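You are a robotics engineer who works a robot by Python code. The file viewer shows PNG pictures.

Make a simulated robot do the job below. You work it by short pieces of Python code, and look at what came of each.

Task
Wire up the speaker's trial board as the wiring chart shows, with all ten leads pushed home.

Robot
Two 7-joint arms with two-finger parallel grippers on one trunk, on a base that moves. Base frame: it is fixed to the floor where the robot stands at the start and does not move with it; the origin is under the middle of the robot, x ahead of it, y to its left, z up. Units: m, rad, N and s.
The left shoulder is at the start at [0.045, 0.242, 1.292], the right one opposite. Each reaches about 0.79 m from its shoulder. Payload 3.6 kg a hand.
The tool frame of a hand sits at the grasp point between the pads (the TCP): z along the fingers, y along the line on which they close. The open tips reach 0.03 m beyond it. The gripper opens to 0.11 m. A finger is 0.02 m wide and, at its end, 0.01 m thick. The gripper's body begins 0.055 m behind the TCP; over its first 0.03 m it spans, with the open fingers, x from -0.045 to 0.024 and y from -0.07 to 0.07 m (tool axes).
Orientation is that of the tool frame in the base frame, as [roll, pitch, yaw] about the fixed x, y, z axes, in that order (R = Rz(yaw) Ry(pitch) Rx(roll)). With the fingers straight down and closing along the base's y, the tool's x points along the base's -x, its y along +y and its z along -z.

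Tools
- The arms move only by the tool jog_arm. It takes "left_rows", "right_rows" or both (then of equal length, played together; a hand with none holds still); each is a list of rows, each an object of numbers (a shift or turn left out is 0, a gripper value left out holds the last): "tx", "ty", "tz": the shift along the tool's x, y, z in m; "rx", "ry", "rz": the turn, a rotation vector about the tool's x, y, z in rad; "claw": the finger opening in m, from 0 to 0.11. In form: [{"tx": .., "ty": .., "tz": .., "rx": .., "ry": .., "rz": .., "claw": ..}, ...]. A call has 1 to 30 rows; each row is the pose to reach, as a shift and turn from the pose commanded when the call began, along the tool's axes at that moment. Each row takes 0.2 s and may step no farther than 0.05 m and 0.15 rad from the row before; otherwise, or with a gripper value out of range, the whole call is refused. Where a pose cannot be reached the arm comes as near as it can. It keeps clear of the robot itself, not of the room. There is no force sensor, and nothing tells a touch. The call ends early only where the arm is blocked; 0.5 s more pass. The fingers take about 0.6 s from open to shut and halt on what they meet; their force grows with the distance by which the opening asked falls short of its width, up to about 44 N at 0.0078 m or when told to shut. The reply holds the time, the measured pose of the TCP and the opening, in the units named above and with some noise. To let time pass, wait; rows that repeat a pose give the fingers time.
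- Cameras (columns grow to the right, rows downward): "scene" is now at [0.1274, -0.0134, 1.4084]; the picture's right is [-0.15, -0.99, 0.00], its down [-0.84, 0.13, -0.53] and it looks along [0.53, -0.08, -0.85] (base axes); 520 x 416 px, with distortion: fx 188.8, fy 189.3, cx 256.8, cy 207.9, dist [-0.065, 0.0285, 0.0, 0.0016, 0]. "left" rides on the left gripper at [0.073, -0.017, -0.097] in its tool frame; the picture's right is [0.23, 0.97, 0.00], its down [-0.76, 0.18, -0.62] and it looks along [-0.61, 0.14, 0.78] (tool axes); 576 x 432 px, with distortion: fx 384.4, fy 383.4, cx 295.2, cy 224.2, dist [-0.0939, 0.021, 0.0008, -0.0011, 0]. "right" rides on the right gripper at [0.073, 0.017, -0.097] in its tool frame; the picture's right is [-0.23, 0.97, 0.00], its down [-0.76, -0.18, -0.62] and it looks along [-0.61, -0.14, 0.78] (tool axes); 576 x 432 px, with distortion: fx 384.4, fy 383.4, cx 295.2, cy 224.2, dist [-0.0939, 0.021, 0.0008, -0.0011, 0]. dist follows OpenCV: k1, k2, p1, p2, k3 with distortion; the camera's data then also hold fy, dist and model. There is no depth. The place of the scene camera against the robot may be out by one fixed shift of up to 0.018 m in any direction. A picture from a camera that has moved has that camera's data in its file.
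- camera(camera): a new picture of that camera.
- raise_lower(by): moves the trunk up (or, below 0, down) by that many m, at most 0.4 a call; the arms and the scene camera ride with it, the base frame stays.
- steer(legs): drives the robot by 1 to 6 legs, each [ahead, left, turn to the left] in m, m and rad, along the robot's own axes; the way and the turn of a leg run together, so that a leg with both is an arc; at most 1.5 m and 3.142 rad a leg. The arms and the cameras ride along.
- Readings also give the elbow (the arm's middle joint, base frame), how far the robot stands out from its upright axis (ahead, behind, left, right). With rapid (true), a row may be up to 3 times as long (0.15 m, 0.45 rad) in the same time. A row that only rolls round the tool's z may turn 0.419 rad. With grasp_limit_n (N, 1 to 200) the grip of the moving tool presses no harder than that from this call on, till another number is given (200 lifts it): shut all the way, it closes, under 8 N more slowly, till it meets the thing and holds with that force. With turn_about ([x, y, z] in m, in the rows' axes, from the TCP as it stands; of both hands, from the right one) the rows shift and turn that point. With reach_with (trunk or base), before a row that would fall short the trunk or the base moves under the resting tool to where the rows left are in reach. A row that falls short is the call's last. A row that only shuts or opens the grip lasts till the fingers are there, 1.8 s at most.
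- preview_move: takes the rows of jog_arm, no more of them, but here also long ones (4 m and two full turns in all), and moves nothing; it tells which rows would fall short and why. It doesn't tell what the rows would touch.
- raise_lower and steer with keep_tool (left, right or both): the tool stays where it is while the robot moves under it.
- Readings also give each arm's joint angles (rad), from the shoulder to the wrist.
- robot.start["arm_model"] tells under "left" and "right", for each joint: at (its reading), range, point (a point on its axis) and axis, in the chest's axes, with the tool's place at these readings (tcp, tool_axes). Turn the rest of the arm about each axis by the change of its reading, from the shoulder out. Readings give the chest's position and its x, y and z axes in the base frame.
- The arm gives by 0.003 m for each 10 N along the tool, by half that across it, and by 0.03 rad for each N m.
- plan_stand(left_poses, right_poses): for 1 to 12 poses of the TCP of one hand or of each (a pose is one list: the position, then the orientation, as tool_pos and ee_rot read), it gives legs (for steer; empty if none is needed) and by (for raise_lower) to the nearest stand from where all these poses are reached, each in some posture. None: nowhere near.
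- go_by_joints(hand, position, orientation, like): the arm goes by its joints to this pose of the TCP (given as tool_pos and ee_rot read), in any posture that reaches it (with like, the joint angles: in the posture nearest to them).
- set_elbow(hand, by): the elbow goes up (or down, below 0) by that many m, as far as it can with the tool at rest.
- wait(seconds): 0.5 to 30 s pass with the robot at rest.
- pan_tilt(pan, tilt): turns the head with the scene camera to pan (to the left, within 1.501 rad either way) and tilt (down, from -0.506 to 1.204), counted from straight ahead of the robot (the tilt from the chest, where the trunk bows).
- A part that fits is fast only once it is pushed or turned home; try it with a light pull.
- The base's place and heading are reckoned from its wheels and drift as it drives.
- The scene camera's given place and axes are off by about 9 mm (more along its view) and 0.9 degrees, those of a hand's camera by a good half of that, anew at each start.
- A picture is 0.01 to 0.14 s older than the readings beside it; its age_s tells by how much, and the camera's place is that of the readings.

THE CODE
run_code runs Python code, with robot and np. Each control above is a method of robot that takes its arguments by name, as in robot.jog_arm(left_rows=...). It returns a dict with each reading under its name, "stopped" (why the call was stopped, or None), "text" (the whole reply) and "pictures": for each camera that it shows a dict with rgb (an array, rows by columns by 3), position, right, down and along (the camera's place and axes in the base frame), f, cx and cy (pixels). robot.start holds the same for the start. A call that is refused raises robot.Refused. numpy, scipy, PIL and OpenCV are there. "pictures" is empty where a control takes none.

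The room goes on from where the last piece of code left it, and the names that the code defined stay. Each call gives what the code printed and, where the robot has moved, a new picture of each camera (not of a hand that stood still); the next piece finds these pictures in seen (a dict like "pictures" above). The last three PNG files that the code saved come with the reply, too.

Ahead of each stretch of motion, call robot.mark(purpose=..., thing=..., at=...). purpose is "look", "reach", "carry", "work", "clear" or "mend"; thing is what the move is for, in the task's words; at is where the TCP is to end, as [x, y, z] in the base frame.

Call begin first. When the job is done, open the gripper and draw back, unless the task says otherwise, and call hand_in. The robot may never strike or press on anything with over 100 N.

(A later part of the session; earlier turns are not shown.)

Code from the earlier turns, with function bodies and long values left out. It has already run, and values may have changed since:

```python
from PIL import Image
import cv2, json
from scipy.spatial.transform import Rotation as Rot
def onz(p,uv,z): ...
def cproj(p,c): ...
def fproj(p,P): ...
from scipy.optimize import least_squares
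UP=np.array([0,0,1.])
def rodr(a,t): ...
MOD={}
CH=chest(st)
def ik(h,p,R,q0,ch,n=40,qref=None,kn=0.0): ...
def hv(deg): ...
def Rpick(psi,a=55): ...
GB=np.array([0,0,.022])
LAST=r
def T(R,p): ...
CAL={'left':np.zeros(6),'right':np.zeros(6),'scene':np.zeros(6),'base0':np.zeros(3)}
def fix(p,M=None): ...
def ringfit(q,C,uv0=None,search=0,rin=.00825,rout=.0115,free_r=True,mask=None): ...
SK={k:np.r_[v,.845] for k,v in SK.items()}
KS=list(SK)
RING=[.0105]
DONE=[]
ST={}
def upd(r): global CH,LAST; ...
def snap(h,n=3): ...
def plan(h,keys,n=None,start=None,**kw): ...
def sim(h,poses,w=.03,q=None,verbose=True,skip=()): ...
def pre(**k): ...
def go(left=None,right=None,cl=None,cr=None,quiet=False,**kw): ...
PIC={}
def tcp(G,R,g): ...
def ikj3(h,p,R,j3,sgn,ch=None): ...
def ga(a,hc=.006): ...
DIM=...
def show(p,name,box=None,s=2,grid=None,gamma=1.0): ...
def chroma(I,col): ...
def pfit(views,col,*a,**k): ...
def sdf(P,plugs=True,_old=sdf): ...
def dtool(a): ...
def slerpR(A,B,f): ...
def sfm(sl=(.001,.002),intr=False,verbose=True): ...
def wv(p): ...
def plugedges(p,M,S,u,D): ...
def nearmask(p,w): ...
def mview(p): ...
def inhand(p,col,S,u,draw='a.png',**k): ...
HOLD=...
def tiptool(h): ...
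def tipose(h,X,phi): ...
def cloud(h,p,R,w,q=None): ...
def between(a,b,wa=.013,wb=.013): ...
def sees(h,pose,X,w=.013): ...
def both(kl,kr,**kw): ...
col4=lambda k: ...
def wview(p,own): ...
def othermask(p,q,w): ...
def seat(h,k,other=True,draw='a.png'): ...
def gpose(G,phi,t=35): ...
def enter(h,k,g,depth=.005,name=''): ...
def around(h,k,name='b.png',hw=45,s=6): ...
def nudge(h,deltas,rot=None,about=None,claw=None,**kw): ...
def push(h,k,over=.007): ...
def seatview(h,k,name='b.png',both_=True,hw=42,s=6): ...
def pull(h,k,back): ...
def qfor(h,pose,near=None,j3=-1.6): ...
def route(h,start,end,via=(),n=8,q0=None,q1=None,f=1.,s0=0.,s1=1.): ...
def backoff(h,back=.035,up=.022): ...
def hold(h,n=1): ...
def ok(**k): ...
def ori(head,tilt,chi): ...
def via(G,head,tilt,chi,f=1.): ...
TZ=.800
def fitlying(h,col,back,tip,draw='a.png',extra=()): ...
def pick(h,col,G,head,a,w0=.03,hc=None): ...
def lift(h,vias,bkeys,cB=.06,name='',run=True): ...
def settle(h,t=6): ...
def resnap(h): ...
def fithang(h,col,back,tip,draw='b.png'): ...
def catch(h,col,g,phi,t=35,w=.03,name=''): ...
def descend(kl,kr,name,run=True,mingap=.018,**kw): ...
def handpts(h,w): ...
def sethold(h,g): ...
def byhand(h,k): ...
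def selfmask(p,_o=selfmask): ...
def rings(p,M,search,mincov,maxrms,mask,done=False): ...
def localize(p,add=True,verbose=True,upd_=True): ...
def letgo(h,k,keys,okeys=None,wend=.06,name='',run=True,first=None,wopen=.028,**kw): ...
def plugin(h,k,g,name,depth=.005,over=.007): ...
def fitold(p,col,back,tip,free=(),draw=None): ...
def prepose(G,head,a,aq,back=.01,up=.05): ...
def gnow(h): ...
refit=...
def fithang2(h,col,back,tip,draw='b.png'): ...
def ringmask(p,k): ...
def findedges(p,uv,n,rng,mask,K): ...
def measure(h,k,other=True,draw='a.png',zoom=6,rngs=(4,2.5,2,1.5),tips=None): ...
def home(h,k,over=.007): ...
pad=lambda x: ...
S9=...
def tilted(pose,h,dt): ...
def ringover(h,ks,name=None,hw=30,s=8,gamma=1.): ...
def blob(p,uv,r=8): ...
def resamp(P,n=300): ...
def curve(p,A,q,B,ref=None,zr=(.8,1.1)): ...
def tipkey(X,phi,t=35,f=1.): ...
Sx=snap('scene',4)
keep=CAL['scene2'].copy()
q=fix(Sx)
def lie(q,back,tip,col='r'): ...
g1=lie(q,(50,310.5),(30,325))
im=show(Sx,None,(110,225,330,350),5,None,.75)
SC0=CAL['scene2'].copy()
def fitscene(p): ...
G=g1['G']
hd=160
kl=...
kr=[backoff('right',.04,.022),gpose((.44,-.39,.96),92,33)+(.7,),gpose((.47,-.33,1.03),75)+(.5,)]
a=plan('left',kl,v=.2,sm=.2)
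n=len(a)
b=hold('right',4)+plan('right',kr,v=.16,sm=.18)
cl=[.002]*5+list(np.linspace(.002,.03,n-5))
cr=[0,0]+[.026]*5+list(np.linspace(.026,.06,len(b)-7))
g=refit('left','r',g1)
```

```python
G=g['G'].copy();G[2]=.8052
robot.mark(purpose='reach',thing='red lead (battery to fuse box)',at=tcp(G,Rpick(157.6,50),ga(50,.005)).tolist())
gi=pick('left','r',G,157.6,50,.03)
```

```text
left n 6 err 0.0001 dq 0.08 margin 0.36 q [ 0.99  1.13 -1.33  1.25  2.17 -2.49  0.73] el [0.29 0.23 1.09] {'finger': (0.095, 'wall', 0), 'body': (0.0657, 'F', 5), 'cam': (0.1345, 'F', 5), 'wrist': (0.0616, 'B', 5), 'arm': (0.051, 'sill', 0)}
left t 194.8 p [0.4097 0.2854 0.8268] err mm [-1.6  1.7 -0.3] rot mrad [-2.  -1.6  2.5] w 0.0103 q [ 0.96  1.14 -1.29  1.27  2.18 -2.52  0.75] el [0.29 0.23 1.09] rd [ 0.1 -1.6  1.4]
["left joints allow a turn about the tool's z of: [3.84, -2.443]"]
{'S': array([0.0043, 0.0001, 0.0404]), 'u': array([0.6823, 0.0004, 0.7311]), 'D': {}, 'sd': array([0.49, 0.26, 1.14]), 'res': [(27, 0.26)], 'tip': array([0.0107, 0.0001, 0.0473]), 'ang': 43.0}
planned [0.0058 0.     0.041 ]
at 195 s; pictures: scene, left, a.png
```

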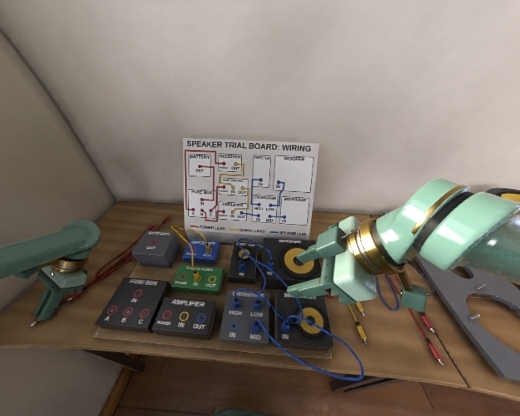

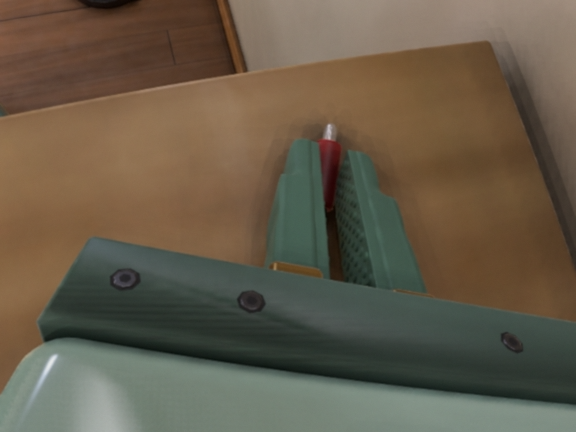

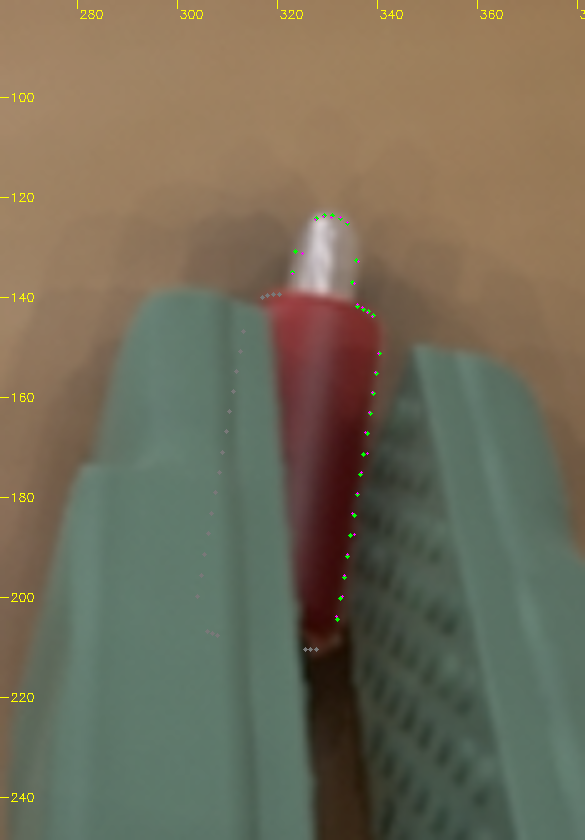

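```python
print(HOLD['left'])
vias=[via((.43,.26,.93),158,38,158,.9),via((.48,.21,1.10),158,8,157),via((.51,.15,1.27),-25,22,156),via((.51,.07,1.40),-25,36,155),gpose((.495,-.075,1.425),-25,40)+(.8,)]
bk=[gpose(np.array([.495,-.11,1.03])-.10*hv(90),90)]
lift('left',vias,bk,name='red lead (battery to fuse box)',run=False)
```

```text
{'col': 'r', 'S': array([0.0043, 0.    , 0.0404]), 'u': array([0.6823, 0.    , 0.7311])}
left n 24 err 0.0826 dq 1.33 margin 0.02 q [ 2.95  0.83 -1.76  1.67  2.78 -1.91  1.13] el [0.25 0.17 1.41] {'finger': (0.1025, 'wall', 0), 'body': (0.068, 'F', 0), 'cam': (0.1308, 'sill', 6), 'wrist': (0.0642, 'B', 0), 'arm': (0.0378, 'sill', 9)}
right n 24 err 0.0001 dq 0.10 margin 0.13 q [ 1.38  0.34 -1.17  1.99  1.87 -1.6   0.45] el [ 0.46 -0.6   1.1 ] {'finger': (0.1124, 'plugWO', 19), 'body': (0.1644, 'plugWO', 22), 'cam': (0.1746, 'plugMI', 22), 'wrist': (0.2048, 'plugWO', 23), 'arm': (0.221, 'O', 23)}
hands min gap (0.26, 23) max grip distance 0.664
at 195 s; pictures: scene
```

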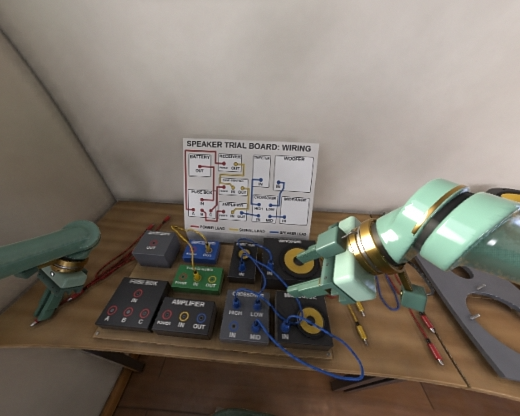

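```python
def trace(h,ps):
    q=ST[h]['q']
    for i,(p,R) in enumerate(ps):
        q,e,P=ik(h,p,R,q,CH);print(i,(p+R@GB).round(3),'tilt %.0f'%np.degrees(np.arccos(-R[2,2])),'e %.3f'%e,q.round(2),P[3].round(2))
p0,R0=ST['left']['p'],ST['left']['R']
trace('left',plan('left',[(p0+[0,0,.025],R0,.6)]+vias,w=.72,v=.23))
```

```text
0 [0.394 0.292 0.814] tilt 50 e 0.000 [ 0.96  1.13 -1.29  1.25  2.17 -2.51  0.74] [0.29 0.23 1.09]
1 [0.395 0.291 0.819] tilt 50 e 0.000 [ 0.97  1.14 -1.29  1.27  2.19 -2.53  0.76] [0.29 0.23 1.09]
2 [0.398 0.289 0.835] tilt 49 e 0.000 [ 1.01  1.17 -1.31  1.32  2.25 -2.57  0.8 ] [0.29 0.24 1.1 ]
3 [0.405 0.282 0.861] tilt 46 e 0.000 [ 1.09  1.22 -1.33  1.41  2.34 -2.62  0.88] [0.28 0.25 1.12]
4 [0.415 0.273 0.893] tilt 42 e 0.000 [ 1.19  1.27 -1.35  1.5   2.45 -2.68  0.96] [0.27 0.25 1.14]
5 [0.428 0.261 0.93 ] tilt 37 e 0.000 [ 1.31  1.32 -1.37  1.59  2.57 -2.74  1.05] [0.27 0.26 1.16]
6 [0.441 0.248 0.97 ] tilt 31 e 0.000 [ 1.44  1.37 -1.37  1.66  2.68 -2.79  1.12] [0.26 0.26 1.17]
7 [0.453 0.237 1.01 ] tilt 24 e 0.000 [ 1.57  1.4  -1.36  1.71  2.78 -2.83  1.17] [0.25 0.26 1.18]
8 [0.465 0.224 1.052] tilt 16 e 0.008 [ 1.62  1.42 -1.27  1.75  2.84 -2.84  1.2 ] [0.24 0.27 1.19]
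9 [0.477 0.21  1.095] tilt 9 e 0.029 [ 1.51  1.41 -1.01  1.77  2.84 -2.84  1.21] [0.24 0.27 1.19]
10 [0.486 0.197 1.136] tilt 2 e 0.047 [ 1.46  1.39 -0.82  1.78  2.84 -2.84  1.23] [0.25 0.26 1.19]
11 [0.494 0.182 1.179] tilt 6 e 0.062 [ 1.47  1.34 -0.69  1.77  2.84 -2.84  1.25] [0.26 0.26 1.19]
12 [0.501 0.165 1.223] tilt 14 e 0.072 [ 1.55  1.28 -0.63  1.75  2.84 -2.84  1.29] [0.28 0.26 1.2 ]
13 [0.506 0.148 1.263] tilt 20 e 0.078 [ 1.66  1.22 -0.62  1.73  2.84 -2.84  1.34] [0.29 0.25 1.21]
14 [0.509 0.127 1.305] tilt 25 e 0.083 [ 1.8   1.14 -0.63  1.69  2.84 -2.84  1.4 ] [0.31 0.24 1.23]
15 [0.51  0.103 1.344] tilt 30 e 0.003 [ 2.95  1.17 -1.96  1.63  2.84 -2.2   0.89] [0.23 0.24 1.33]
16 [0.509 0.077 1.374] tilt 33 e 0.004 [ 2.95  1.11 -1.9   1.61  2.84 -2.16  0.92] [0.23 0.23 1.34]
17 [0.507 0.046 1.396] tilt 36 e 0.001 [ 2.95  1.05 -1.85  1.6   2.84 -2.12  0.96] [0.24 0.22 1.36]
18 [0.504 0.012 1.409] tilt 37 e 0.000 [ 2.95  0.99 -1.82  1.62  2.83 -2.06  1.01] [0.24 0.21 1.37]
19 [ 0.501 -0.021  1.416] tilt 38 e 0.000 [ 2.95  0.94 -1.8   1.65  2.81 -2.    1.06] [0.24 0.2  1.38]
20 [ 0.498 -0.049  1.421] tilt 39 e 0.000 [ 2.95  0.88 -1.78  1.66  2.8  -1.95  1.1 ] [0.25 0.19 1.4 ]
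21 [ 0.496 -0.067  1.424] tilt 40 e 0.000 [ 2.95  0.85 -1.77  1.67  2.79 -1.92  1.12] [0.25 0.18 1.4 ]
22 [ 0.495 -0.074  1.425] tilt 40 e 0.000 [ 2.95  0.84 -1.76  1.67  2.78 -1.91  1.13] [0.25 0.17 1.41]
23 [ 0.495 -0.075  1.425] tilt 40 e 0.000 [ 2.95  0.83 -1.76  1.67  2.78 -1.91  1.13] [0.25 0.17 1.41]
at 195 s; pictures: none, as the robot has not moved
```

```python
vias=[via((.43,.26,.91),160,30,156,1),via((.47,.21,1.02),-60,6,150),via((.50,.15,1.19),-38,32,148),via((.51,.07,1.38),-30,45,150),gpose((.495,-.075,1.425),-28,44)+(.8,)]
trace('left',plan('left',[(p0+[0,0,.025],R0,.6)]+vias,w=.72,v=.23))
lift('left',vias,bk,name='red lead (battery to fuse box)',run=False)
```

```text
0 [0.394 0.292 0.814] tilt 50 e 0.000 [ 0.96  1.13 -1.29  1.25  2.17 -2.51  0.74] [0.29 0.23 1.09]
1 [0.395 0.291 0.819] tilt 49 e 0.000 [ 0.97  1.14 -1.29  1.28  2.19 -2.52  0.75] [0.29 0.23 1.09]
2 [0.398 0.288 0.834] tilt 48 e 0.000 [ 1.    1.18 -1.29  1.34  2.23 -2.54  0.78] [0.28 0.24 1.1 ]
3 [0.406 0.281 0.857] tilt 43 e 0.000 [ 1.04  1.24 -1.27  1.43  2.28 -2.54  0.8 ] [0.27 0.25 1.12]
4 [0.417 0.271 0.884] tilt 37 e 0.000 [ 1.08  1.32 -1.22  1.54  2.31 -2.5   0.79] [0.26 0.26 1.14]
5 [0.429 0.259 0.912] tilt 29 e 0.000 [ 1.1   1.39 -1.15  1.64  2.32 -2.43  0.74] [0.24 0.26 1.15]
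6 [0.44  0.247 0.939] tilt 21 e 0.000 [ 1.11  1.46 -1.08  1.73  2.32 -2.32  0.66] [0.23 0.27 1.17]
7 [0.45  0.235 0.964] tilt 13 e 0.000 [ 1.13  1.52 -1.02  1.8   2.32 -2.19  0.57] [0.21 0.27 1.18]
8 [0.459 0.223 0.992] tilt 5 e 0.000 [ 1.15  1.59 -0.98  1.86  2.33 -2.07  0.48] [0.19 0.27 1.19]
9 [0.468 0.21  1.023] tilt 5 e 0.000 [ 1.2   1.64 -0.94  1.9   2.36 -1.98  0.41] [0.18 0.27 1.2 ]
10 [0.477 0.196 1.06 ] tilt 11 e 0.000 [ 1.25  1.67 -0.89  1.92  2.42 -1.93  0.38] [0.17 0.27 1.21]
11 [0.485 0.181 1.102] tilt 18 e 0.000 [ 1.31  1.68 -0.83  1.93  2.49 -1.92  0.39] [0.16 0.27 1.21]
12 [0.492 0.164 1.148] tilt 25 e 0.000 [ 1.37  1.66 -0.75  1.92  2.56 -1.94  0.44] [0.17 0.27 1.21]
13 [0.498 0.148 1.192] tilt 31 e 0.000 [ 1.42  1.6  -0.65  1.91  2.61 -2.    0.54] [0.18 0.27 1.21]
14 [0.502 0.13  1.236] tilt 35 e 0.000 [ 1.5   1.5  -0.56  1.89  2.67 -2.14  0.71] [0.21 0.27 1.21]
15 [0.505 0.112 1.279] tilt 38 e 0.000 [ 1.64  1.36 -0.52  1.85  2.74 -2.32  0.94] [0.25 0.26 1.21]
16 [0.507 0.093 1.32 ] tilt 41 e 0.000 [ 1.82  1.25 -0.58  1.81  2.79 -2.44  1.12] [0.28 0.25 1.23]
17 [0.507 0.071 1.355] tilt 43 e 0.000 [ 1.98  1.15 -0.65  1.77  2.82 -2.5   1.25] [0.3  0.24 1.25]
18 [0.507 0.044 1.381] tilt 44 e 0.000 [ 2.09  1.07 -0.71  1.75  2.82 -2.52  1.35] [0.32 0.23 1.27]
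19 [0.504 0.012 1.397] tilt 45 e 0.000 [ 2.17  0.99 -0.76  1.75  2.81 -2.52  1.44] [0.33 0.21 1.29]
20 [ 0.501 -0.021  1.408] tilt 44 e 0.000 [ 2.24  0.91 -0.81  1.75  2.8  -2.5   1.52] [0.34 0.2  1.31]
21 [ 0.498 -0.049  1.417] tilt 44 e 0.000 [ 2.29  0.84 -0.85  1.74  2.79 -2.49  1.59] [0.35 0.18 1.33]
22 [ 0.496 -0.066  1.422] tilt 44 e 0.000 [ 2.32  0.8  -0.87  1.73  2.78 -2.48  1.62] [0.35 0.17 1.34]
23 [ 0.495 -0.074  1.425] tilt 44 e 0.000 [ 2.33  0.78 -0.88  1.73  2.78 -2.48  1.64] [0.35 0.17 1.34]
24 [ 0.495 -0.075  1.425] tilt 44 e 0.000 [ 2.33  0.78 -0.88  1.73  2.78 -2.48  1.64] [0.35 0.16 1.34]
left n 25 err 0.0001 dq 0.23 margin 0.04 q [ 2.33  0.78 -0.88  1.73  2.78 -2.48  1.64] el [0.35 0.16 1.34] {'finger': (0.1025, 'wall', 0), 'body': (0.068, 'F', 0), 'cam': (0.112, 'sill', 8), 'wrist': (0.0642, 'B', 0), 'arm': (0.0293, 'sill', 9)}
right n 25 err 0.0001 dq 0.10 margin 0.13 q [ 1.38  0.34 -1.17  1.99  1.87 -1.6   0.45] el [ 0.46 -0.6   1.1 ] {'finger': (0.1124, 'plugWO', 20), 'body': (0.1644, 'plugWO', 23), 'cam': (0.1746, 'plugMI', 23), 'wrist': (0.2048, 'plugWO', 24), 'arm': (0.221, 'O', 24)}
hands min gap (0.26, 24) max grip distance 0.664
at 195 s; pictures: scene
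```

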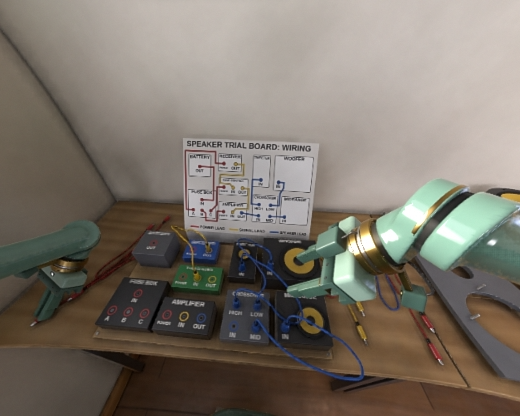

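```python
lift('left',vias,bk,name='red lead (battery to fuse box)',run=True)
settle('right',5)
```

```text
left n 25 err 0.0001 dq 0.23 margin 0.04 q [ 2.33  0.78 -0.88  1.73  2.78 -2.48  1.64] el [0.35 0.16 1.34] {'finger': (0.1025, 'wall', 0), 'body': (0.068, 'F', 0), 'cam': (0.112, 'sill', 8), 'wrist': (0.0642, 'B', 0), 'arm': (0.0293, 'sill', 9)}
right n 25 err 0.0001 dq 0.10 margin 0.13 q [ 1.38  0.34 -1.17  1.99  1.87 -1.6   0.45] el [ 0.46 -0.6   1.1 ] {'finger': (0.1124, 'plugWO', 20), 'body': (0.1644, 'plugWO', 23), 'cam': (0.1746, 'plugMI', 23), 'wrist': (0.2048, 'plugWO', 24), 'arm': (0.221, 'O', 24)}
hands min gap (0.26, 24) max grip distance 0.664
left t 200.3 p [ 0.4788 -0.0711  1.4402] err mm [-2.7 -3.3 -0.7] rot mrad [ 4.8  1.3 -9.2] w 0.0103 q [ 2.41  0.8  -1.    1.72  2.75 -2.36  1.53] el [0.34 0.17 1.35] rd [ 0.7 -0.3  2.2]
right t 200.3 p [ 0.4988 -0.2207  1.0468] err mm [ 3.8  1.9 -1.2] rot mrad [-1.9 -0.9 -5.6] w 0.06 q [ 1.38  0.34 -1.17  1.98  1.87 -1.6   0.46] el [ 0.46 -0.6   1.1 ] rd [-3.3  0.1 -0.1]
["left joints allow a turn about the tool's z of: [4.712, -1.92]", "right joints allow a turn about the tool's z of: [2.618, -3.665]"]
right loc ['FB', 'FC', 'FIN', 'BO', 'AP', 'AI', 'TP', 'TI', 'TO', 'RP', 'RO'] [-1.5 -0.1  0.2  0.1  0.5  1.5] px [0.01 0.1  0.04 0.05 0.05 0.02 0.21 0.56 0.03 0.09 0.05]
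at 207 s; pictures: scene, right, left, b.png
```

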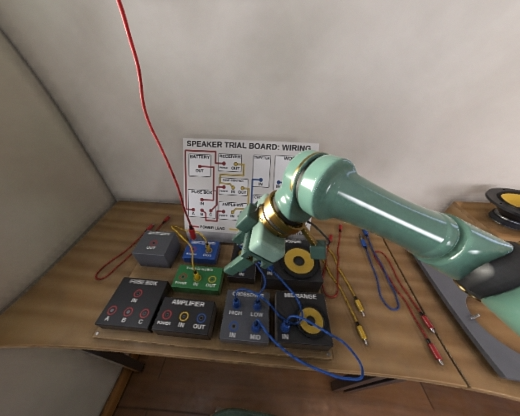

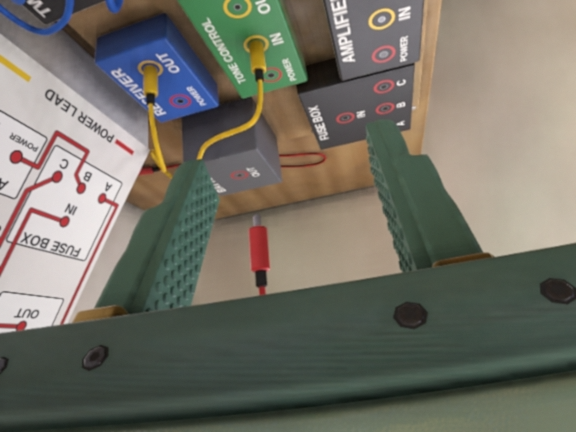

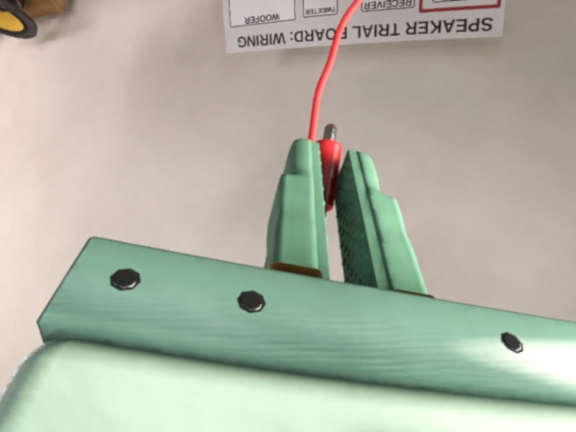

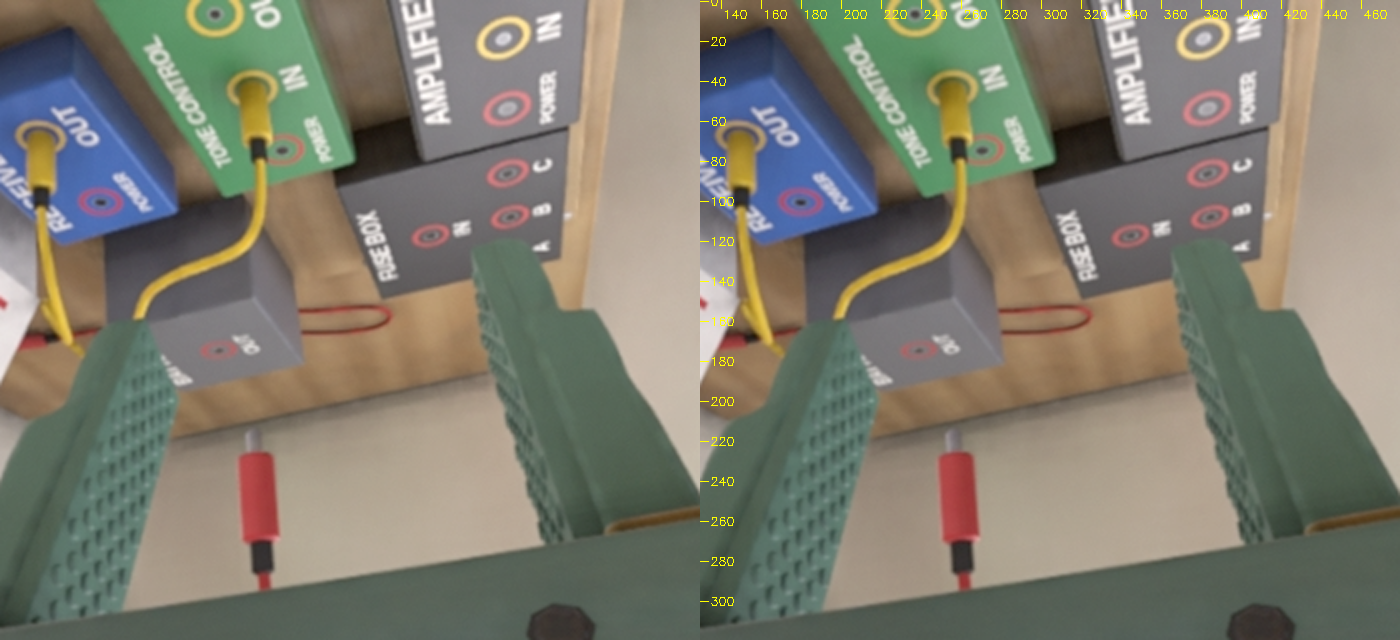

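```python
g=fithang2('right','r',(260.5,270),(256,214.5))
```

```text
hang S [ 0.5392 -0.0959  1.0099] u [-0.0596 -0.0988 -0.9933] [(47, 0.11)] [0.41 1.52 0.5 ]
scene 11 [-0.1 -0.1  0.1 -0.3  0.2  0. ]
slide -0.011999999999999993 1.11
hang S [ 0.5361 -0.1076  1.0139] u [-0.0623 -0.0819 -0.9947] [(47, 0.42), (47, 0.31)] [0.16 0.36 0.12]
at 207 s; pictures: b.png
```

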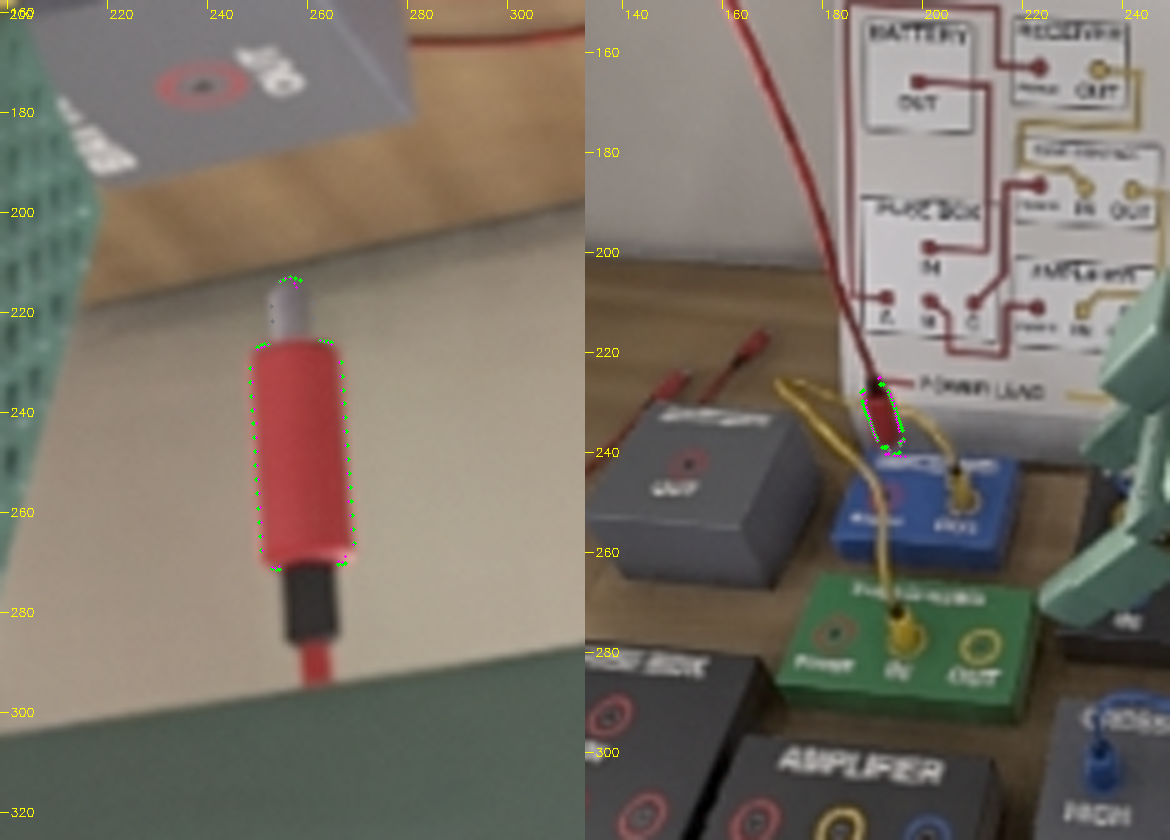

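```python
Sx=snap('scene',6);fitscene(Sx);p=PIC['right']=snap('right',6);localize(p,add=False)
g2=pfit([wv(p),wv(Sx)],'r',g['S'],g['u'],free=('rb','Lb','Lp','rp'),prior=lambda S,u:u[:2]/.15,draw='b.png',rngs=(3,2,1.5),zoom=8);print(g2)
```

```text
scene 11 [-0.1 -0.   0.1 -0.3  0.1 -0. ]
right loc ['FB', 'FC', 'FIN', 'BO', 'AP', 'AI', 'TP', 'TI', 'TO', 'RP', 'RO'] [-1.5 -0.1  0.2  0.1  0.5  1.5] px [0.01 0.1  0.04 0.06 0.04 0.02 0.22 0.56 0.03 0.08 0.06]
{'S': array([ 0.5361, -0.1072,  1.0139]), 'u': array([-0.0515, -0.0426, -0.9978]), 'D': {'rb': 5.53, 'Lb': 26.79, 'Lp': 9.64, 'rp': 2.98}, 'sd': array([0.16, 0.48, 0.12]), 'res': [(47, 0.05), (47, 0.15)], 'tip': array([ 0.5357, -0.1076,  1.0043])}
at 207 s; pictures: b.png
```

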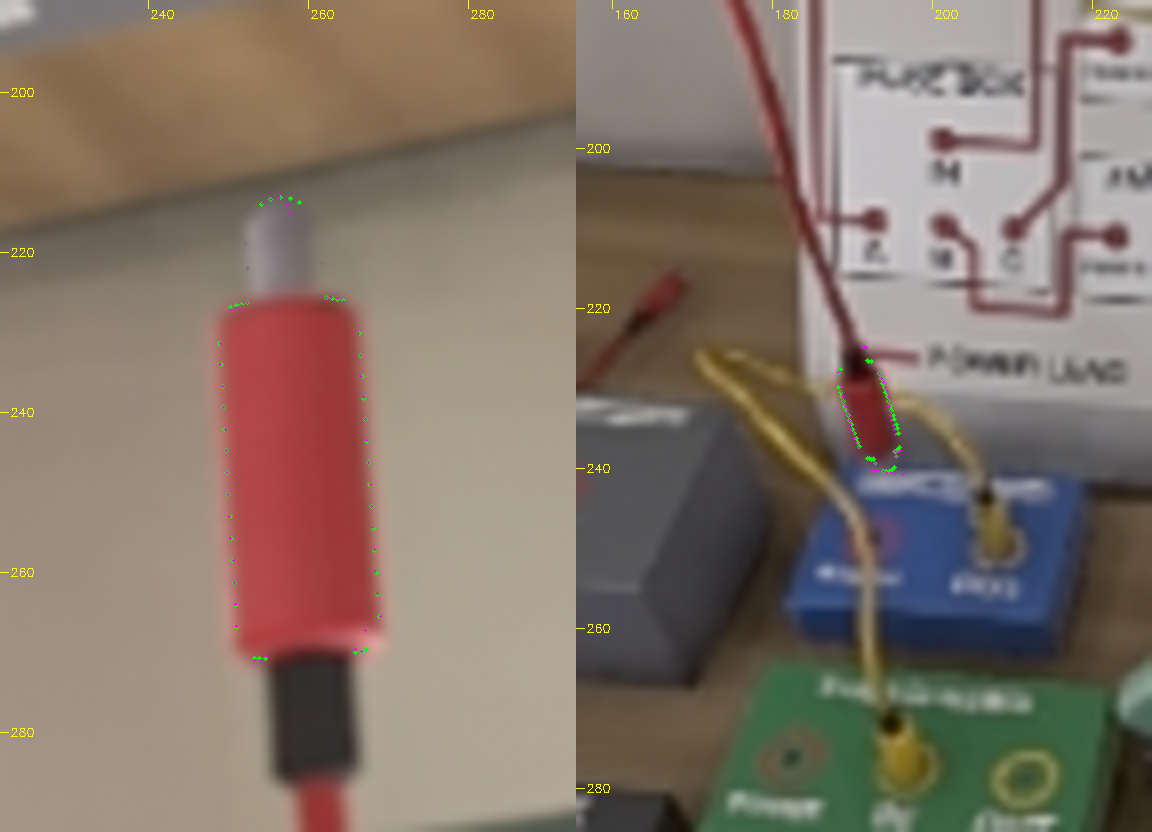

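```python
DIM['r'].update(rb=.0056,Lb=.0267,rp=.0025,Lp=.0093)
gi=catch('right','r',g2,88,name='free plug of the red lead')
resnap('left');gl=inhand(PIC['left'],'r',HOLD['left']['S'],HOLD['left']['u'],draw='b.png')
```

```text
right n 9 err 0.0001 dq 0.09 margin 0.39 q [ 1.45 -0.01 -1.21  1.53  1.83 -1.59  0.39] el [ 0.47 -0.49  1.12] {'finger': (0.1264, 'plugWO', 0), 'body': (0.1631, 'plugWO', 0), 'cam': (0.1623, 'plugWO', 4), 'wrist': (0.2007, 'plugWO', 2), 'arm': (0.1994, 'plugMI', 8)}
right t 209.8 p [ 0.5369 -0.118   1.0503] err mm [-0.3  0.6 -0.5] rot mrad [-3.5  5.  -0.9] w 0.0102 q [ 1.46 -0.01 -1.21  1.53  1.84 -1.6   0.4 ] el [ 0.47 -0.49  1.12] rd [-0.6 -1.  -0.3]
["right joints allow a turn about the tool's z of: [3.316, -3.491]"]
expected [ 0.0107 -0.      0.0372] [0.5849 0.0149 0.811 ]
{'S': array([0.0112, 0.0002, 0.0369]), 'u': array([0.5754, 0.0024, 0.8179]), 'D': {}, 'sd': array([0.23, 0.12, 0.56]), 'res': [(34, 0.24)], 'tip': array([0.0165, 0.0002, 0.0445]), 'ang': 35.1}
{'S': array([ 0.0056, -0.0002,  0.0381]), 'u': array([ 0.6762, -0.0007,  0.7367]), 'D': {}, 'sd': array([0.48, 0.26, 1.13]), 'res': [(27, 0.18)], 'tip': array([ 0.0119, -0.0002,  0.0449]), 'ang': 42.6}
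at 210 s; pictures: scene, right, a.png, b.png
```

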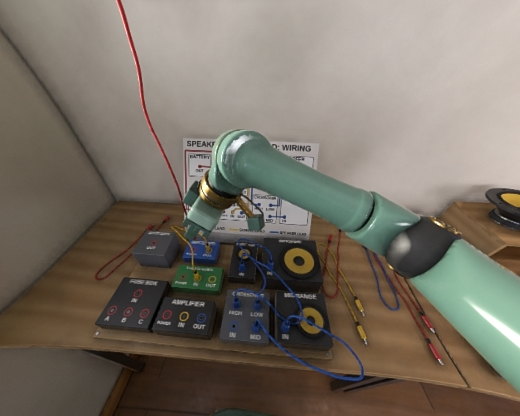

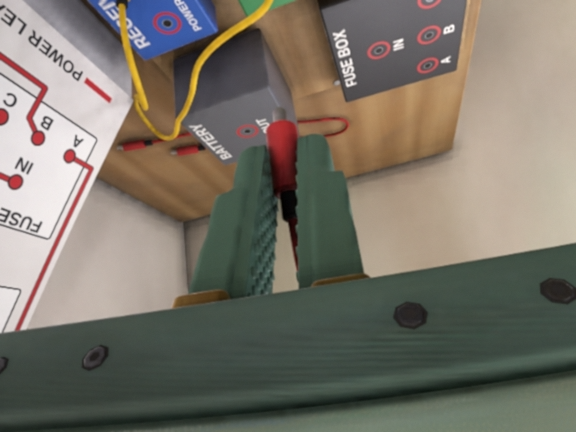

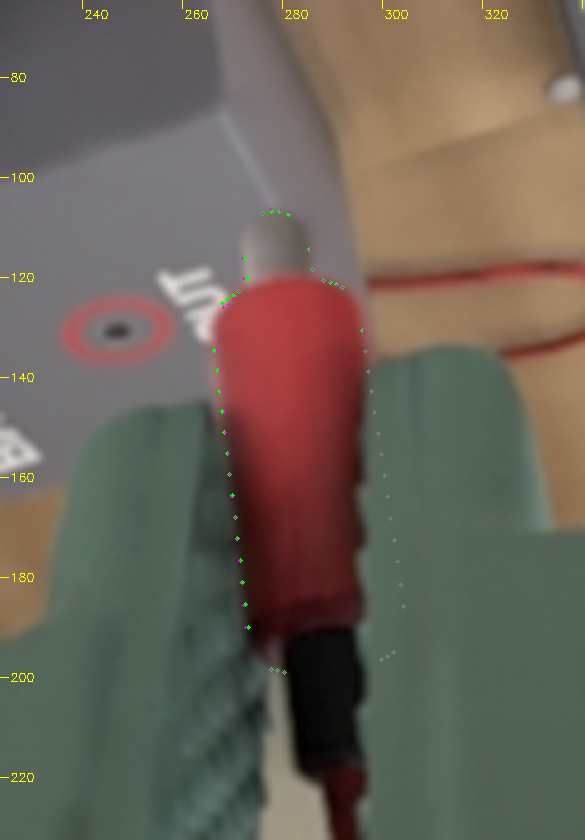

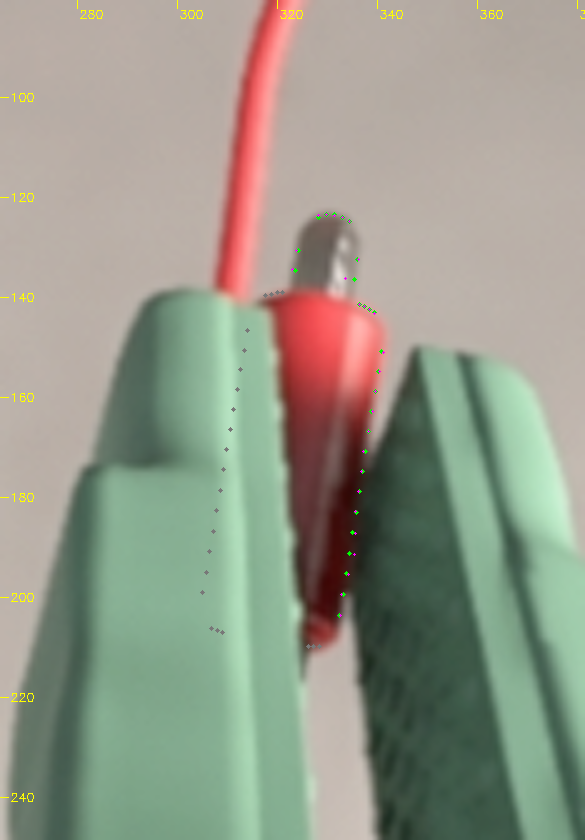

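```python
u=gl['u']*[1,0,1];HOLD['left'].update(S=(gl['S']*[1,0,1]*.7+HOLD['left']['S']*.3),u=u/np.linalg.norm(u))
eB=tipose('right',SK['FIN']+[0,0,.008],85)
kr=[gpose((.49,-.02,1.0),86)+(.55,),tipose('right',SK['FIN']+[0.002,-.004,.04],85)+(.5,),eB+(.3,)]
eA=tipose('left',(.545,.125,.915),-82)
kl=[gpose((.53,.02,1.26),-45,40),gpose((.55,.105,1.07),-75,40),eA+(.6,)]
print(sees('left',eA,col4('FIN')),sees('right',eB,col4('FIN')),sees('left',eA,col4('BO')))
descend(kl,kr,'red lead (battery to fuse box)',run=False)
```

```text
[([171, 17], 'ok'), ([166, 34], 'ok'), ([149, 95], 'ok'), ([135, 146], 'ok')] [([275, 91], 'ok'), ([279, 117], 'hid'), ([291, 209], 'ok'), ([303, 294], 'hid')] [([390, 130], 'ok'), ([388, 148], 'ok'), ([380, 210], 'hid'), ([373, 261], 'hid')]
left n 20 err 0.0001 dq 0.28 margin 0.12 q [ 0.54  1.25 -0.38  1.48  2.56 -1.76 -0.89] el [0.24 0.26 1.1 ] {'finger': (0.0485, 'B', 19), 'body': (0.1269, 'B', 19), 'cam': (0.1121, 'sill', 12), 'wrist': (0.0464, 'sill', 16), 'arm': (0.0369, 'sill', 10)}
right n 20 err 0.0996 dq 0.09 margin 0.02 q [ 1.23 -0.38 -1.52  1.06  1.35 -1.17  0.41] el [ 0.42 -0.38  1.06] {'finger': (0.0272, 'F', 19), 'body': (0.0717, 'B', 19), 'cam': (0.0672, 'A', 19), 'wrist': (0.0974, 'plugTI', 19), 'arm': (0.093, 'plugMI', 19)}
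hands min gap (0.075, 14) max grip distance 0.394
preview: right hand would fall short: row 14, 15, 16, 17, 18, 19, 20 (row 14: joint 2 at its end (1 is at the shoulder); short by 0.014 m and 0.0 rad; no clear posture reaches the last pose from here; it does with the base 0.071 m ahead and 0.071 to the left; it does with the tool turned by [0.192, 0.14, 0.105] rad about the base axes; with reach_with the robot looks for a place from which the rows are in reach)
at 210 s; pictures: scene
```

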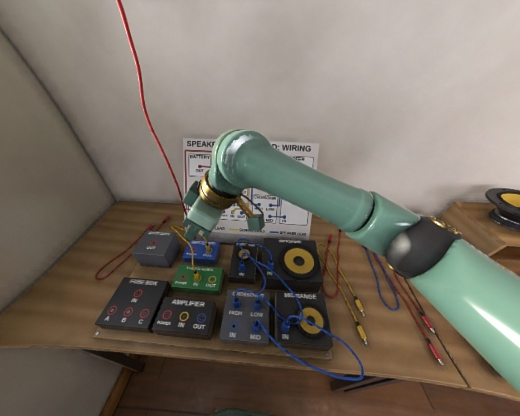

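```python
print(LAST['text'])
e0=tipose('right',SK['FIN']+[0,0,-.018],85)
pose=lambda e:list(e[0])+list(Rot.from_matrix(e[1]).as_euler('xyz'))
print(robot.plan_stand(left_poses=[pose(eA),pose(tipose('left',SK['BO']+[0,0,-.018],-80))],right_poses=[pose(eB),pose(e0)])['text'])
q=fix(S9);show(S9,'a.png',(60,300,480,416),3,20,.55)
for uv in [(337,387),(335,378),(139,368),(143,360),(240,408),(215,414),(270,414)]: print(uv,onz(q,uv,0),onz(q,uv,.3))
```

```text
t: 209.8
left_tool_pos: [0.4797, -0.0713, 1.4422]
left_ee_rot: [3.135, 0.766, 2.638]
left_grip_width: 0.0103
left_joint angles: [2.412, 0.805, -0.995, 1.724, 2.747, -2.358, 1.532]
left_elbow: [0.3375, 0.1692, 1.3518]
right_tool_pos: [0.5363, -0.119, 1.05]
right_ee_rot: [3.101, 0.576, -1.631]
right_grip_width: 0.0102
right_joint angles: [1.456, -0.01, -1.206, 1.531, 1.838, -1.599, 0.4]
right_elbow: [0.474, -0.4919, 1.1197]
right joints allow a turn about the tool's z of: [3.316, -3.491]
trunk travel left (down, up): [-0.306, 0.457]
robot x, y, heading: [0.1012, -0.2815, 0.0]
stands out: [0.495, 0.317, 0.527, 0.303]
chest position: [0.1503, -0.2799, 1.1933]
chest axes: [[0.9898, 0.0021, -0.1425], [-0.0021, 1.0, -0.0002], [0.1425, 0.0005, 0.9898]]
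head pan, tilt: [0.12, 0.721]
legs: [[0.075, 0.075, 0.0]]
by: 0.0
(337, 387) [ 0.4374 -0.6967  0.    ] [ 0.4035 -0.6021  0.3   ]
(335, 378) [ 0.4722 -0.6932  0.    ] [ 0.4305 -0.5994  0.3   ]
(139, 368) [0.3784 0.3817 0.    ] [0.3577 0.2345 0.3   ]
(143, 360) [0.4133 0.3798 0.    ] [0.3848 0.233  0.3   ]
(240, 408) [ 0.3009 -0.2029  0.    ] [ 0.2976 -0.219   0.3   ]
(215, 414) [ 0.2672 -0.0857  0.    ] [ 0.2714 -0.1281  0.3   ]
(270, 414) [ 0.2999 -0.3516  0.    ] [ 0.2968 -0.3344  0.3   ]
at 210 s; pictures: scene, a.png
```

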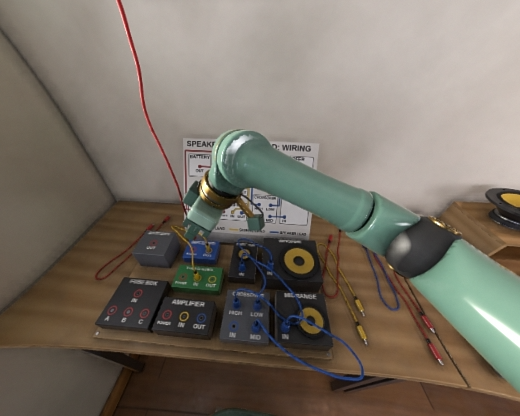

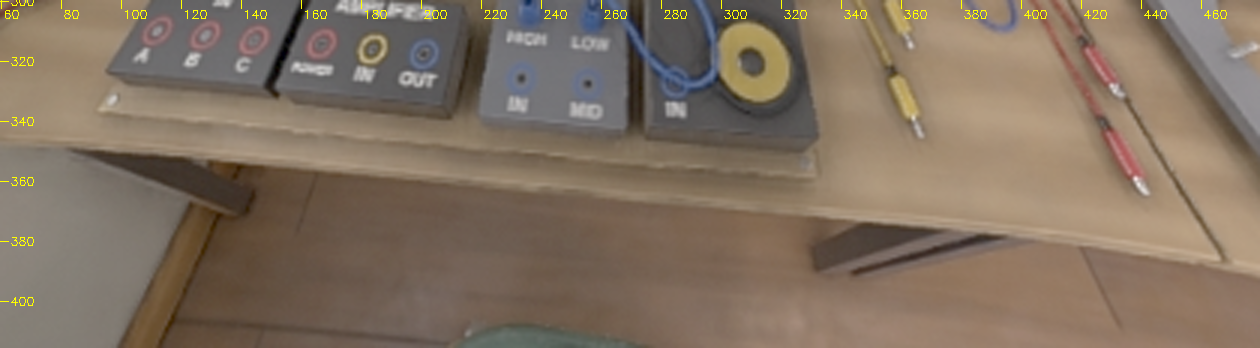

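```python
def chturn(th,dx=0,dy=0):
    c=np.array([.1012,-.2815,0]);Rz=rodr(UP,th);return (c+Rz@(CH[0]-c)+[dx,dy,0],Rz@CH[1])
def marg(h,pose,ch):
    lim=MOD[h]['lim'];best=(-9,None)
    for j3 in np.arange(-2.2,-.3,.15):
        s=ikj3(h,pose[0],pose[1],j3,-1,ch)
        if s is None: continue
        q=s[0];q[4]=(q[4]+1.)%(2*np.pi)-1.;q[6]=(q[6]+np.pi)%(2*np.pi)-np.pi
        m=np.minimum(q-lim[:,0],lim[:,1]-q);m[3]=min(m[3],q[3]-.45)
        if s[1][3][2]<.93: continue
        if m.min()>best[0]: best=(round(float(m.min()),2),int(m.argmin())+1)
    return best
ins=lambda k,ph,t=35:gpose(SK[k]+[0,0,.012],ph,t)
pk=lambda G,hd,a:(tcp(G,Rpick(hd,a),ga(a)),Rpick(hd,a))
tests=[('right','FIN85',ins('FIN',85)),('right','FIN100',ins('FIN',100)),('right','RP60',ins('RP',60)),('right','RP80',ins('RP',80)),('right','TP55',ins('TP',55)),('right','TP70',ins('TP',70)),('right','AP60',ins('AP',60)),('right','AP80',ins('AP',80)),('right','TO80',ins('TO',80)),('right','CI65',ins('CI',65)),('right','CI80',ins('CI',80)),
('left','BO',ins('BO',-80,42)),('left','FA',ins('FA',-70)),('left','FB',ins('FB',-55)),('left','FC',ins('FC',-65)),('left','AI',ins('AI',-65)),('left','AI80',ins('AI',-80)),('left','AO',ins('AO',-65)),('left','AO80',ins('AO',-80)),
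('left','R2',pk((.72,.192,.806),-15,55)),('right','R4',pk((.74,-.48,.806),0,55)),('right','B4',pk((.71,-.59,.806),-10,55)),('right','Y1',pk((.463,-.519,.806),-168,50)),('right','R3',pk((.445,-.68,.806),-175,50))]
for h,nm,ps in tests: print(h,nm,[marg(h,ps,chturn(th)) for th in (0,.15,.22,.3)])
```

```text
right FIN85 [(-0.1, 2), (0.1, 2), (0.19, 2), (0.3, 2)]
right FIN100 [(-0.15, 2), (0.08, 2), (0.18, 2), (0.3, 2)]
right RP60 [(0.07, 2), (0.32, 2), (0.43, 2), (0.55, 2)]
right RP80 [(0.02, 2), (0.32, 2), (0.44, 2), (0.57, 2)]
right TP55 [(0.19, 2), (0.37, 2), (0.45, 2), (0.55, 2)]
right TP70 [(0.23, 2), (0.42, 2), (0.51, 2), (0.61, 2)]
right AP60 [(0.21, 2), (0.35, 2), (0.41, 2), (0.49, 2)]
right AP80 [(0.28, 2), (0.43, 2), (0.5, 2), (0.58, 2)]
right TO80 [(0.51, 2), (0.7, 2), (0.71, 4), (0.63, 4)]
right CI65 [(0.33, 4), (0.21, 4), (0.16, 4), (0.1, 4)]
right CI80 [(0.38, 4), (0.26, 4), (0.21, 4), (0.14, 4)]
left BO [(0.58, 5), (0.7, 5), (0.67, 4), (0.53, 5)]
left FA [(0.45, 4), (0.53, 4), (0.57, 4), (0.63, 4)]
left FB [(0.24, 4), (0.32, 4), (0.36, 4), (0.42, 4)]
left FC [(0.22, 4), (0.31, 4), (0.36, 4), (0.42, 4)]
left AI [(0.07, 4), (0.17, 4), (0.23, 4), (0.3, 4)]
left AI80 [(0.17, 4), (0.28, 4), (0.34, 4), (0.41, 4)]
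left AO [(0.05, 4), (0.16, 4), (0.22, 4), (0.29, 4)]
left AO80 [(0.14, 4), (0.26, 4), (0.32, 4), (0.4, 4)]
left R2 [(0.63, 5), (0.49, 4), (0.37, 4), (0.17, 4)]
right R4 [(0.99, 4), (0.84, 4), (0.77, 4), (0.71, 4)]
right B4 [(0.87, 4), (0.74, 4), (0.69, 4), (0.64, 4)]
right Y1 [(0.16, 5), (0.23, 5), (0.26, 5), (0.29, 5)]
right R3 [(0.24, 5), (0.3, 5), (0.33, 5), (0.36, 5)]
at 210 s; pictures: none, as the robot has not moved
```

```python
c=np.array([.1012,-.2815,0]);robot.mark(purpose='carry',thing='red lead (battery to fuse box)',at=(c+rodr(UP,.2)@(ST['right']['p']-c)).tolist())
r=robot.steer(legs=[[0,0,.2]]);upd(r);print(r['text'])
for i in range(3):
    PIC['right']=snap('right',4);localize(PIC['right'],add=False)
resnap('left')
```

```text
t: 211.3
left_tool_pos: [0.4301, 0.0031, 1.4422]
left_ee_rot: [3.136, 0.766, 2.852]
left_grip_width: 0.0103
left_joint angles: [2.416, 0.805, -1.0, 1.726, 2.745, -2.356, 1.539]
left_elbow: [0.2391, 0.2091, 1.3517]
right_tool_pos: [0.4921, -0.0333, 1.0515]
right_ee_rot: [3.099, 0.577, -1.429]
right_grip_width: 0.0102
right_joint angles: [1.456, -0.01, -1.206, 1.531, 1.836, -1.599, 0.4]
right_elbow: [0.5101, -0.4099, 1.1227]
trunk travel left (down, up): [-0.306, 0.457]
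robot x, y, heading: [0.0988, -0.2818, 0.213]
stands out: [0.495, 0.306, 0.528, 0.302]
chest position: [0.148, -0.2685, 1.1921]
chest axes: [[0.9691, 0.2016, -0.1424], [-0.2037, 0.979, -0.0004], [0.1393, 0.0294, 0.9898]]
head pan, tilt: [0.12, 0.721]
right loc ['FA', 'BO'] [ 0.3 -0.4  0.3  0.   0.3 -0.4] px [0.01 0.01]
right loc ['FA', 'BO'] [ 0.3 -0.4  0.3  0.   0.3 -0.4] px [0.01 0.01]
right loc ['FA', 'BO'] [ 0.3 -0.4  0.3  0.   0.3 -0.4] px [0.01 0.01]
at 211 s; pictures: scene, right, left
```

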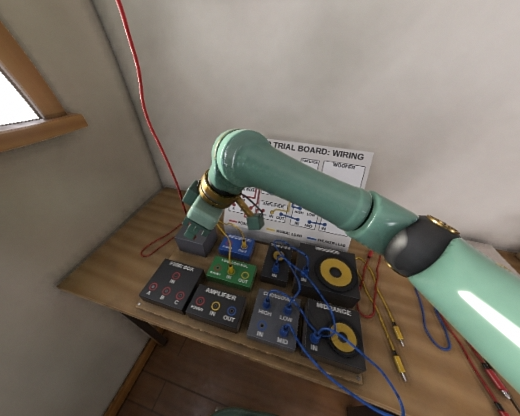

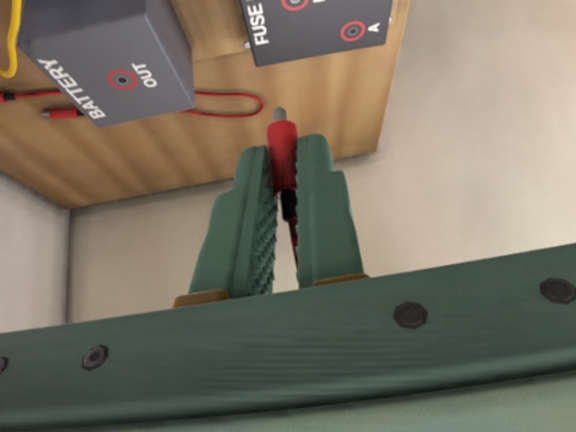

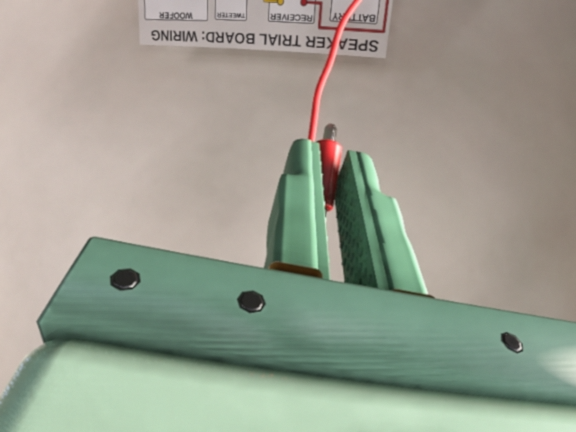

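```python
print(gnow('left'),gnow('right'))
eB=tipose('right',SK['FIN']+[0,0,.008],90)
kr=[gpose((.472,.035,.97),94)+(.4,),tipose('right',SK['FIN']+[0.001,-.002,.035],90)+(.35,),eB+(.25,)]
eA=tipose('left',(.545,.14,.915),-84)
kl=[gpose((.51,.07,1.26),-40,42),gpose((.55,.125,1.07),-75,42),eA+(.6,)]
print(sees('left',eA,col4('FIN')),sees('right',eB,col4('FIN')),sees('left',eA,col4('BO')))
descend(kl,kr,'red lead (battery to fuse box)',run=False)
```

```text
[ 0.4444 -0.0008  1.4243] [ 0.4931 -0.022   1.0329]
[([176, 36], 'ok'), ([171, 52], 'ok'), ([155, 109], 'ok'), ([143, 156], 'ok')] [([275, 91], 'ok'), ([279, 117], 'hid'), ([291, 209], 'ok'), ([303, 294], 'hid')] [([382, 137], 'ok'), ([380, 155], 'hid'), ([372, 213], 'hid'), ([365, 262], 'hid')]
left n 19 err 0.0001 dq 0.21 margin 0.13 q [ 0.91  0.72 -0.31  1.2   2.44 -2.38 -0.57] el [0.26 0.21 1.04] {'finger': (0.0533, 'B', 18), 'body': (0.1267, 'sill', 11), 'cam': (0.0925, 'sill', 11), 'wrist': (0.0292, 'sill', 14), 'arm': (0.0232, 'sill', 14)}
right n 19 err 0.0002 dq 0.06 margin 0.17 q [ 1.18 -0.23 -1.39  1.25  1.3  -1.25  0.39] el [ 0.45 -0.35  1.04] {'finger': (0.0272, 'F', 18), 'body': (0.0664, 'B', 18), 'cam': (0.0672, 'A', 18), 'wrist': (0.0939, 'plugTI', 18), 'arm': (0.0787, 'plugMI', 18)}
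hands min gap (0.086, 13) max grip distance 0.394
at 211 s; pictures: scene
```

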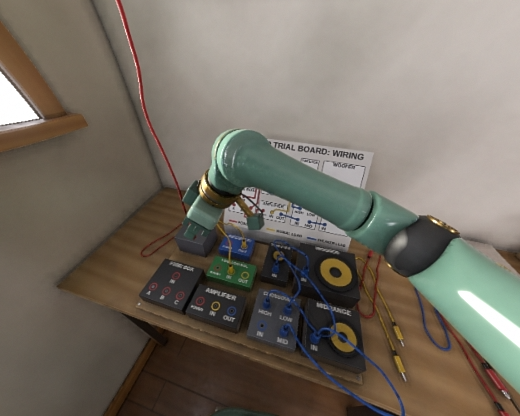

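```python
eA=tipose('left',(.545,.13,.912),-84)
kl=[gpose((.51,.05,1.26),-35,42),gpose((.55,.09,1.06),-62,42),eA+(.6,)]
print(sees('left',eA,col4('FIN')))
descend(kl,kr,'red lead (battery to fuse box)',run=True)
g=measure('right','FIN',zoom=8)
```

```text
[([174, 30], 'ok'), ([169, 48], 'ok'), ([153, 107], 'ok'), ([139, 156], 'ok')]
left n 19 err 0.0002 dq 0.20 margin 0.13 q [ 0.9   0.75 -0.37  1.24  2.42 -2.28 -0.61] el [0.25 0.21 1.04] {'finger': (0.0468, 'B', 18), 'body': (0.1276, 'B', 18), 'cam': (0.1086, 'wall', 18), 'wrist': (0.0454, 'sill', 16), 'arm': (0.0394, 'sill', 16)}
right n 19 err 0.0002 dq 0.06 margin 0.17 q [ 1.18 -0.23 -1.39  1.25  1.3  -1.25  0.39] el [ 0.45 -0.35  1.04] {'finger': (0.0272, 'F', 18), 'body': (0.0664, 'B', 18), 'cam': (0.0672, 'A', 18), 'wrist': (0.0939, 'plugTI', 18), 'arm': (0.0787, 'plugMI', 18)}
hands min gap (0.065, 12) max grip distance 0.394
left t 215.3 p [0.5428 0.1517 0.9564] err mm [ 0.2 -0.6  3. ] rot mrad [ 2.5 -2.6  0.9] w 0.0103 q [ 0.89  0.76 -0.37  1.26  2.42 -2.28 -0.6 ] el [0.25 0.21 1.04] rd [ 0.2 -0.8 -0.7]
right t 215.3 p [0.4619 0.0479 0.9005] err mm [-0.2  1.3  0. ] rot mrad [-0.  -0.1  3.5] w 0.0102 q [ 1.18 -0.24 -1.4   1.25  1.3  -1.24  0.39] el [ 0.45 -0.35  1.04] rd [-2.7  0.6 -1. ]
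["left joints allow a turn about the tool's z of: [2.793, -4.014]", "right joints allow a turn about the tool's z of: [2.618, -3.491]"]
left loc ['FB', 'FC', 'FIN', 'BO', 'TP', 'TI'] [ 1.4 -1.3  0.3  2.4 -0.2 -1.6] px [0.32 0.12 0.19 0.01 0.04 0.45]
right loc ['FA', 'FB', 'FIN'] [ 0.2 -0.6  0.2 -0.2  0.7 -0.6] px [0.01 0.03 0.21]
right FIN tip off mm [-0.35  1.51  7.57] tilt deg [-0.3 -0.5] in hand [10.8  0.2 37.9] 35.6 0.3 res [(30, 0.27), (28, 0.44)] sd [0.06 0.12 0.06]
at 215 s; pictures: scene, right, left, a.png
```

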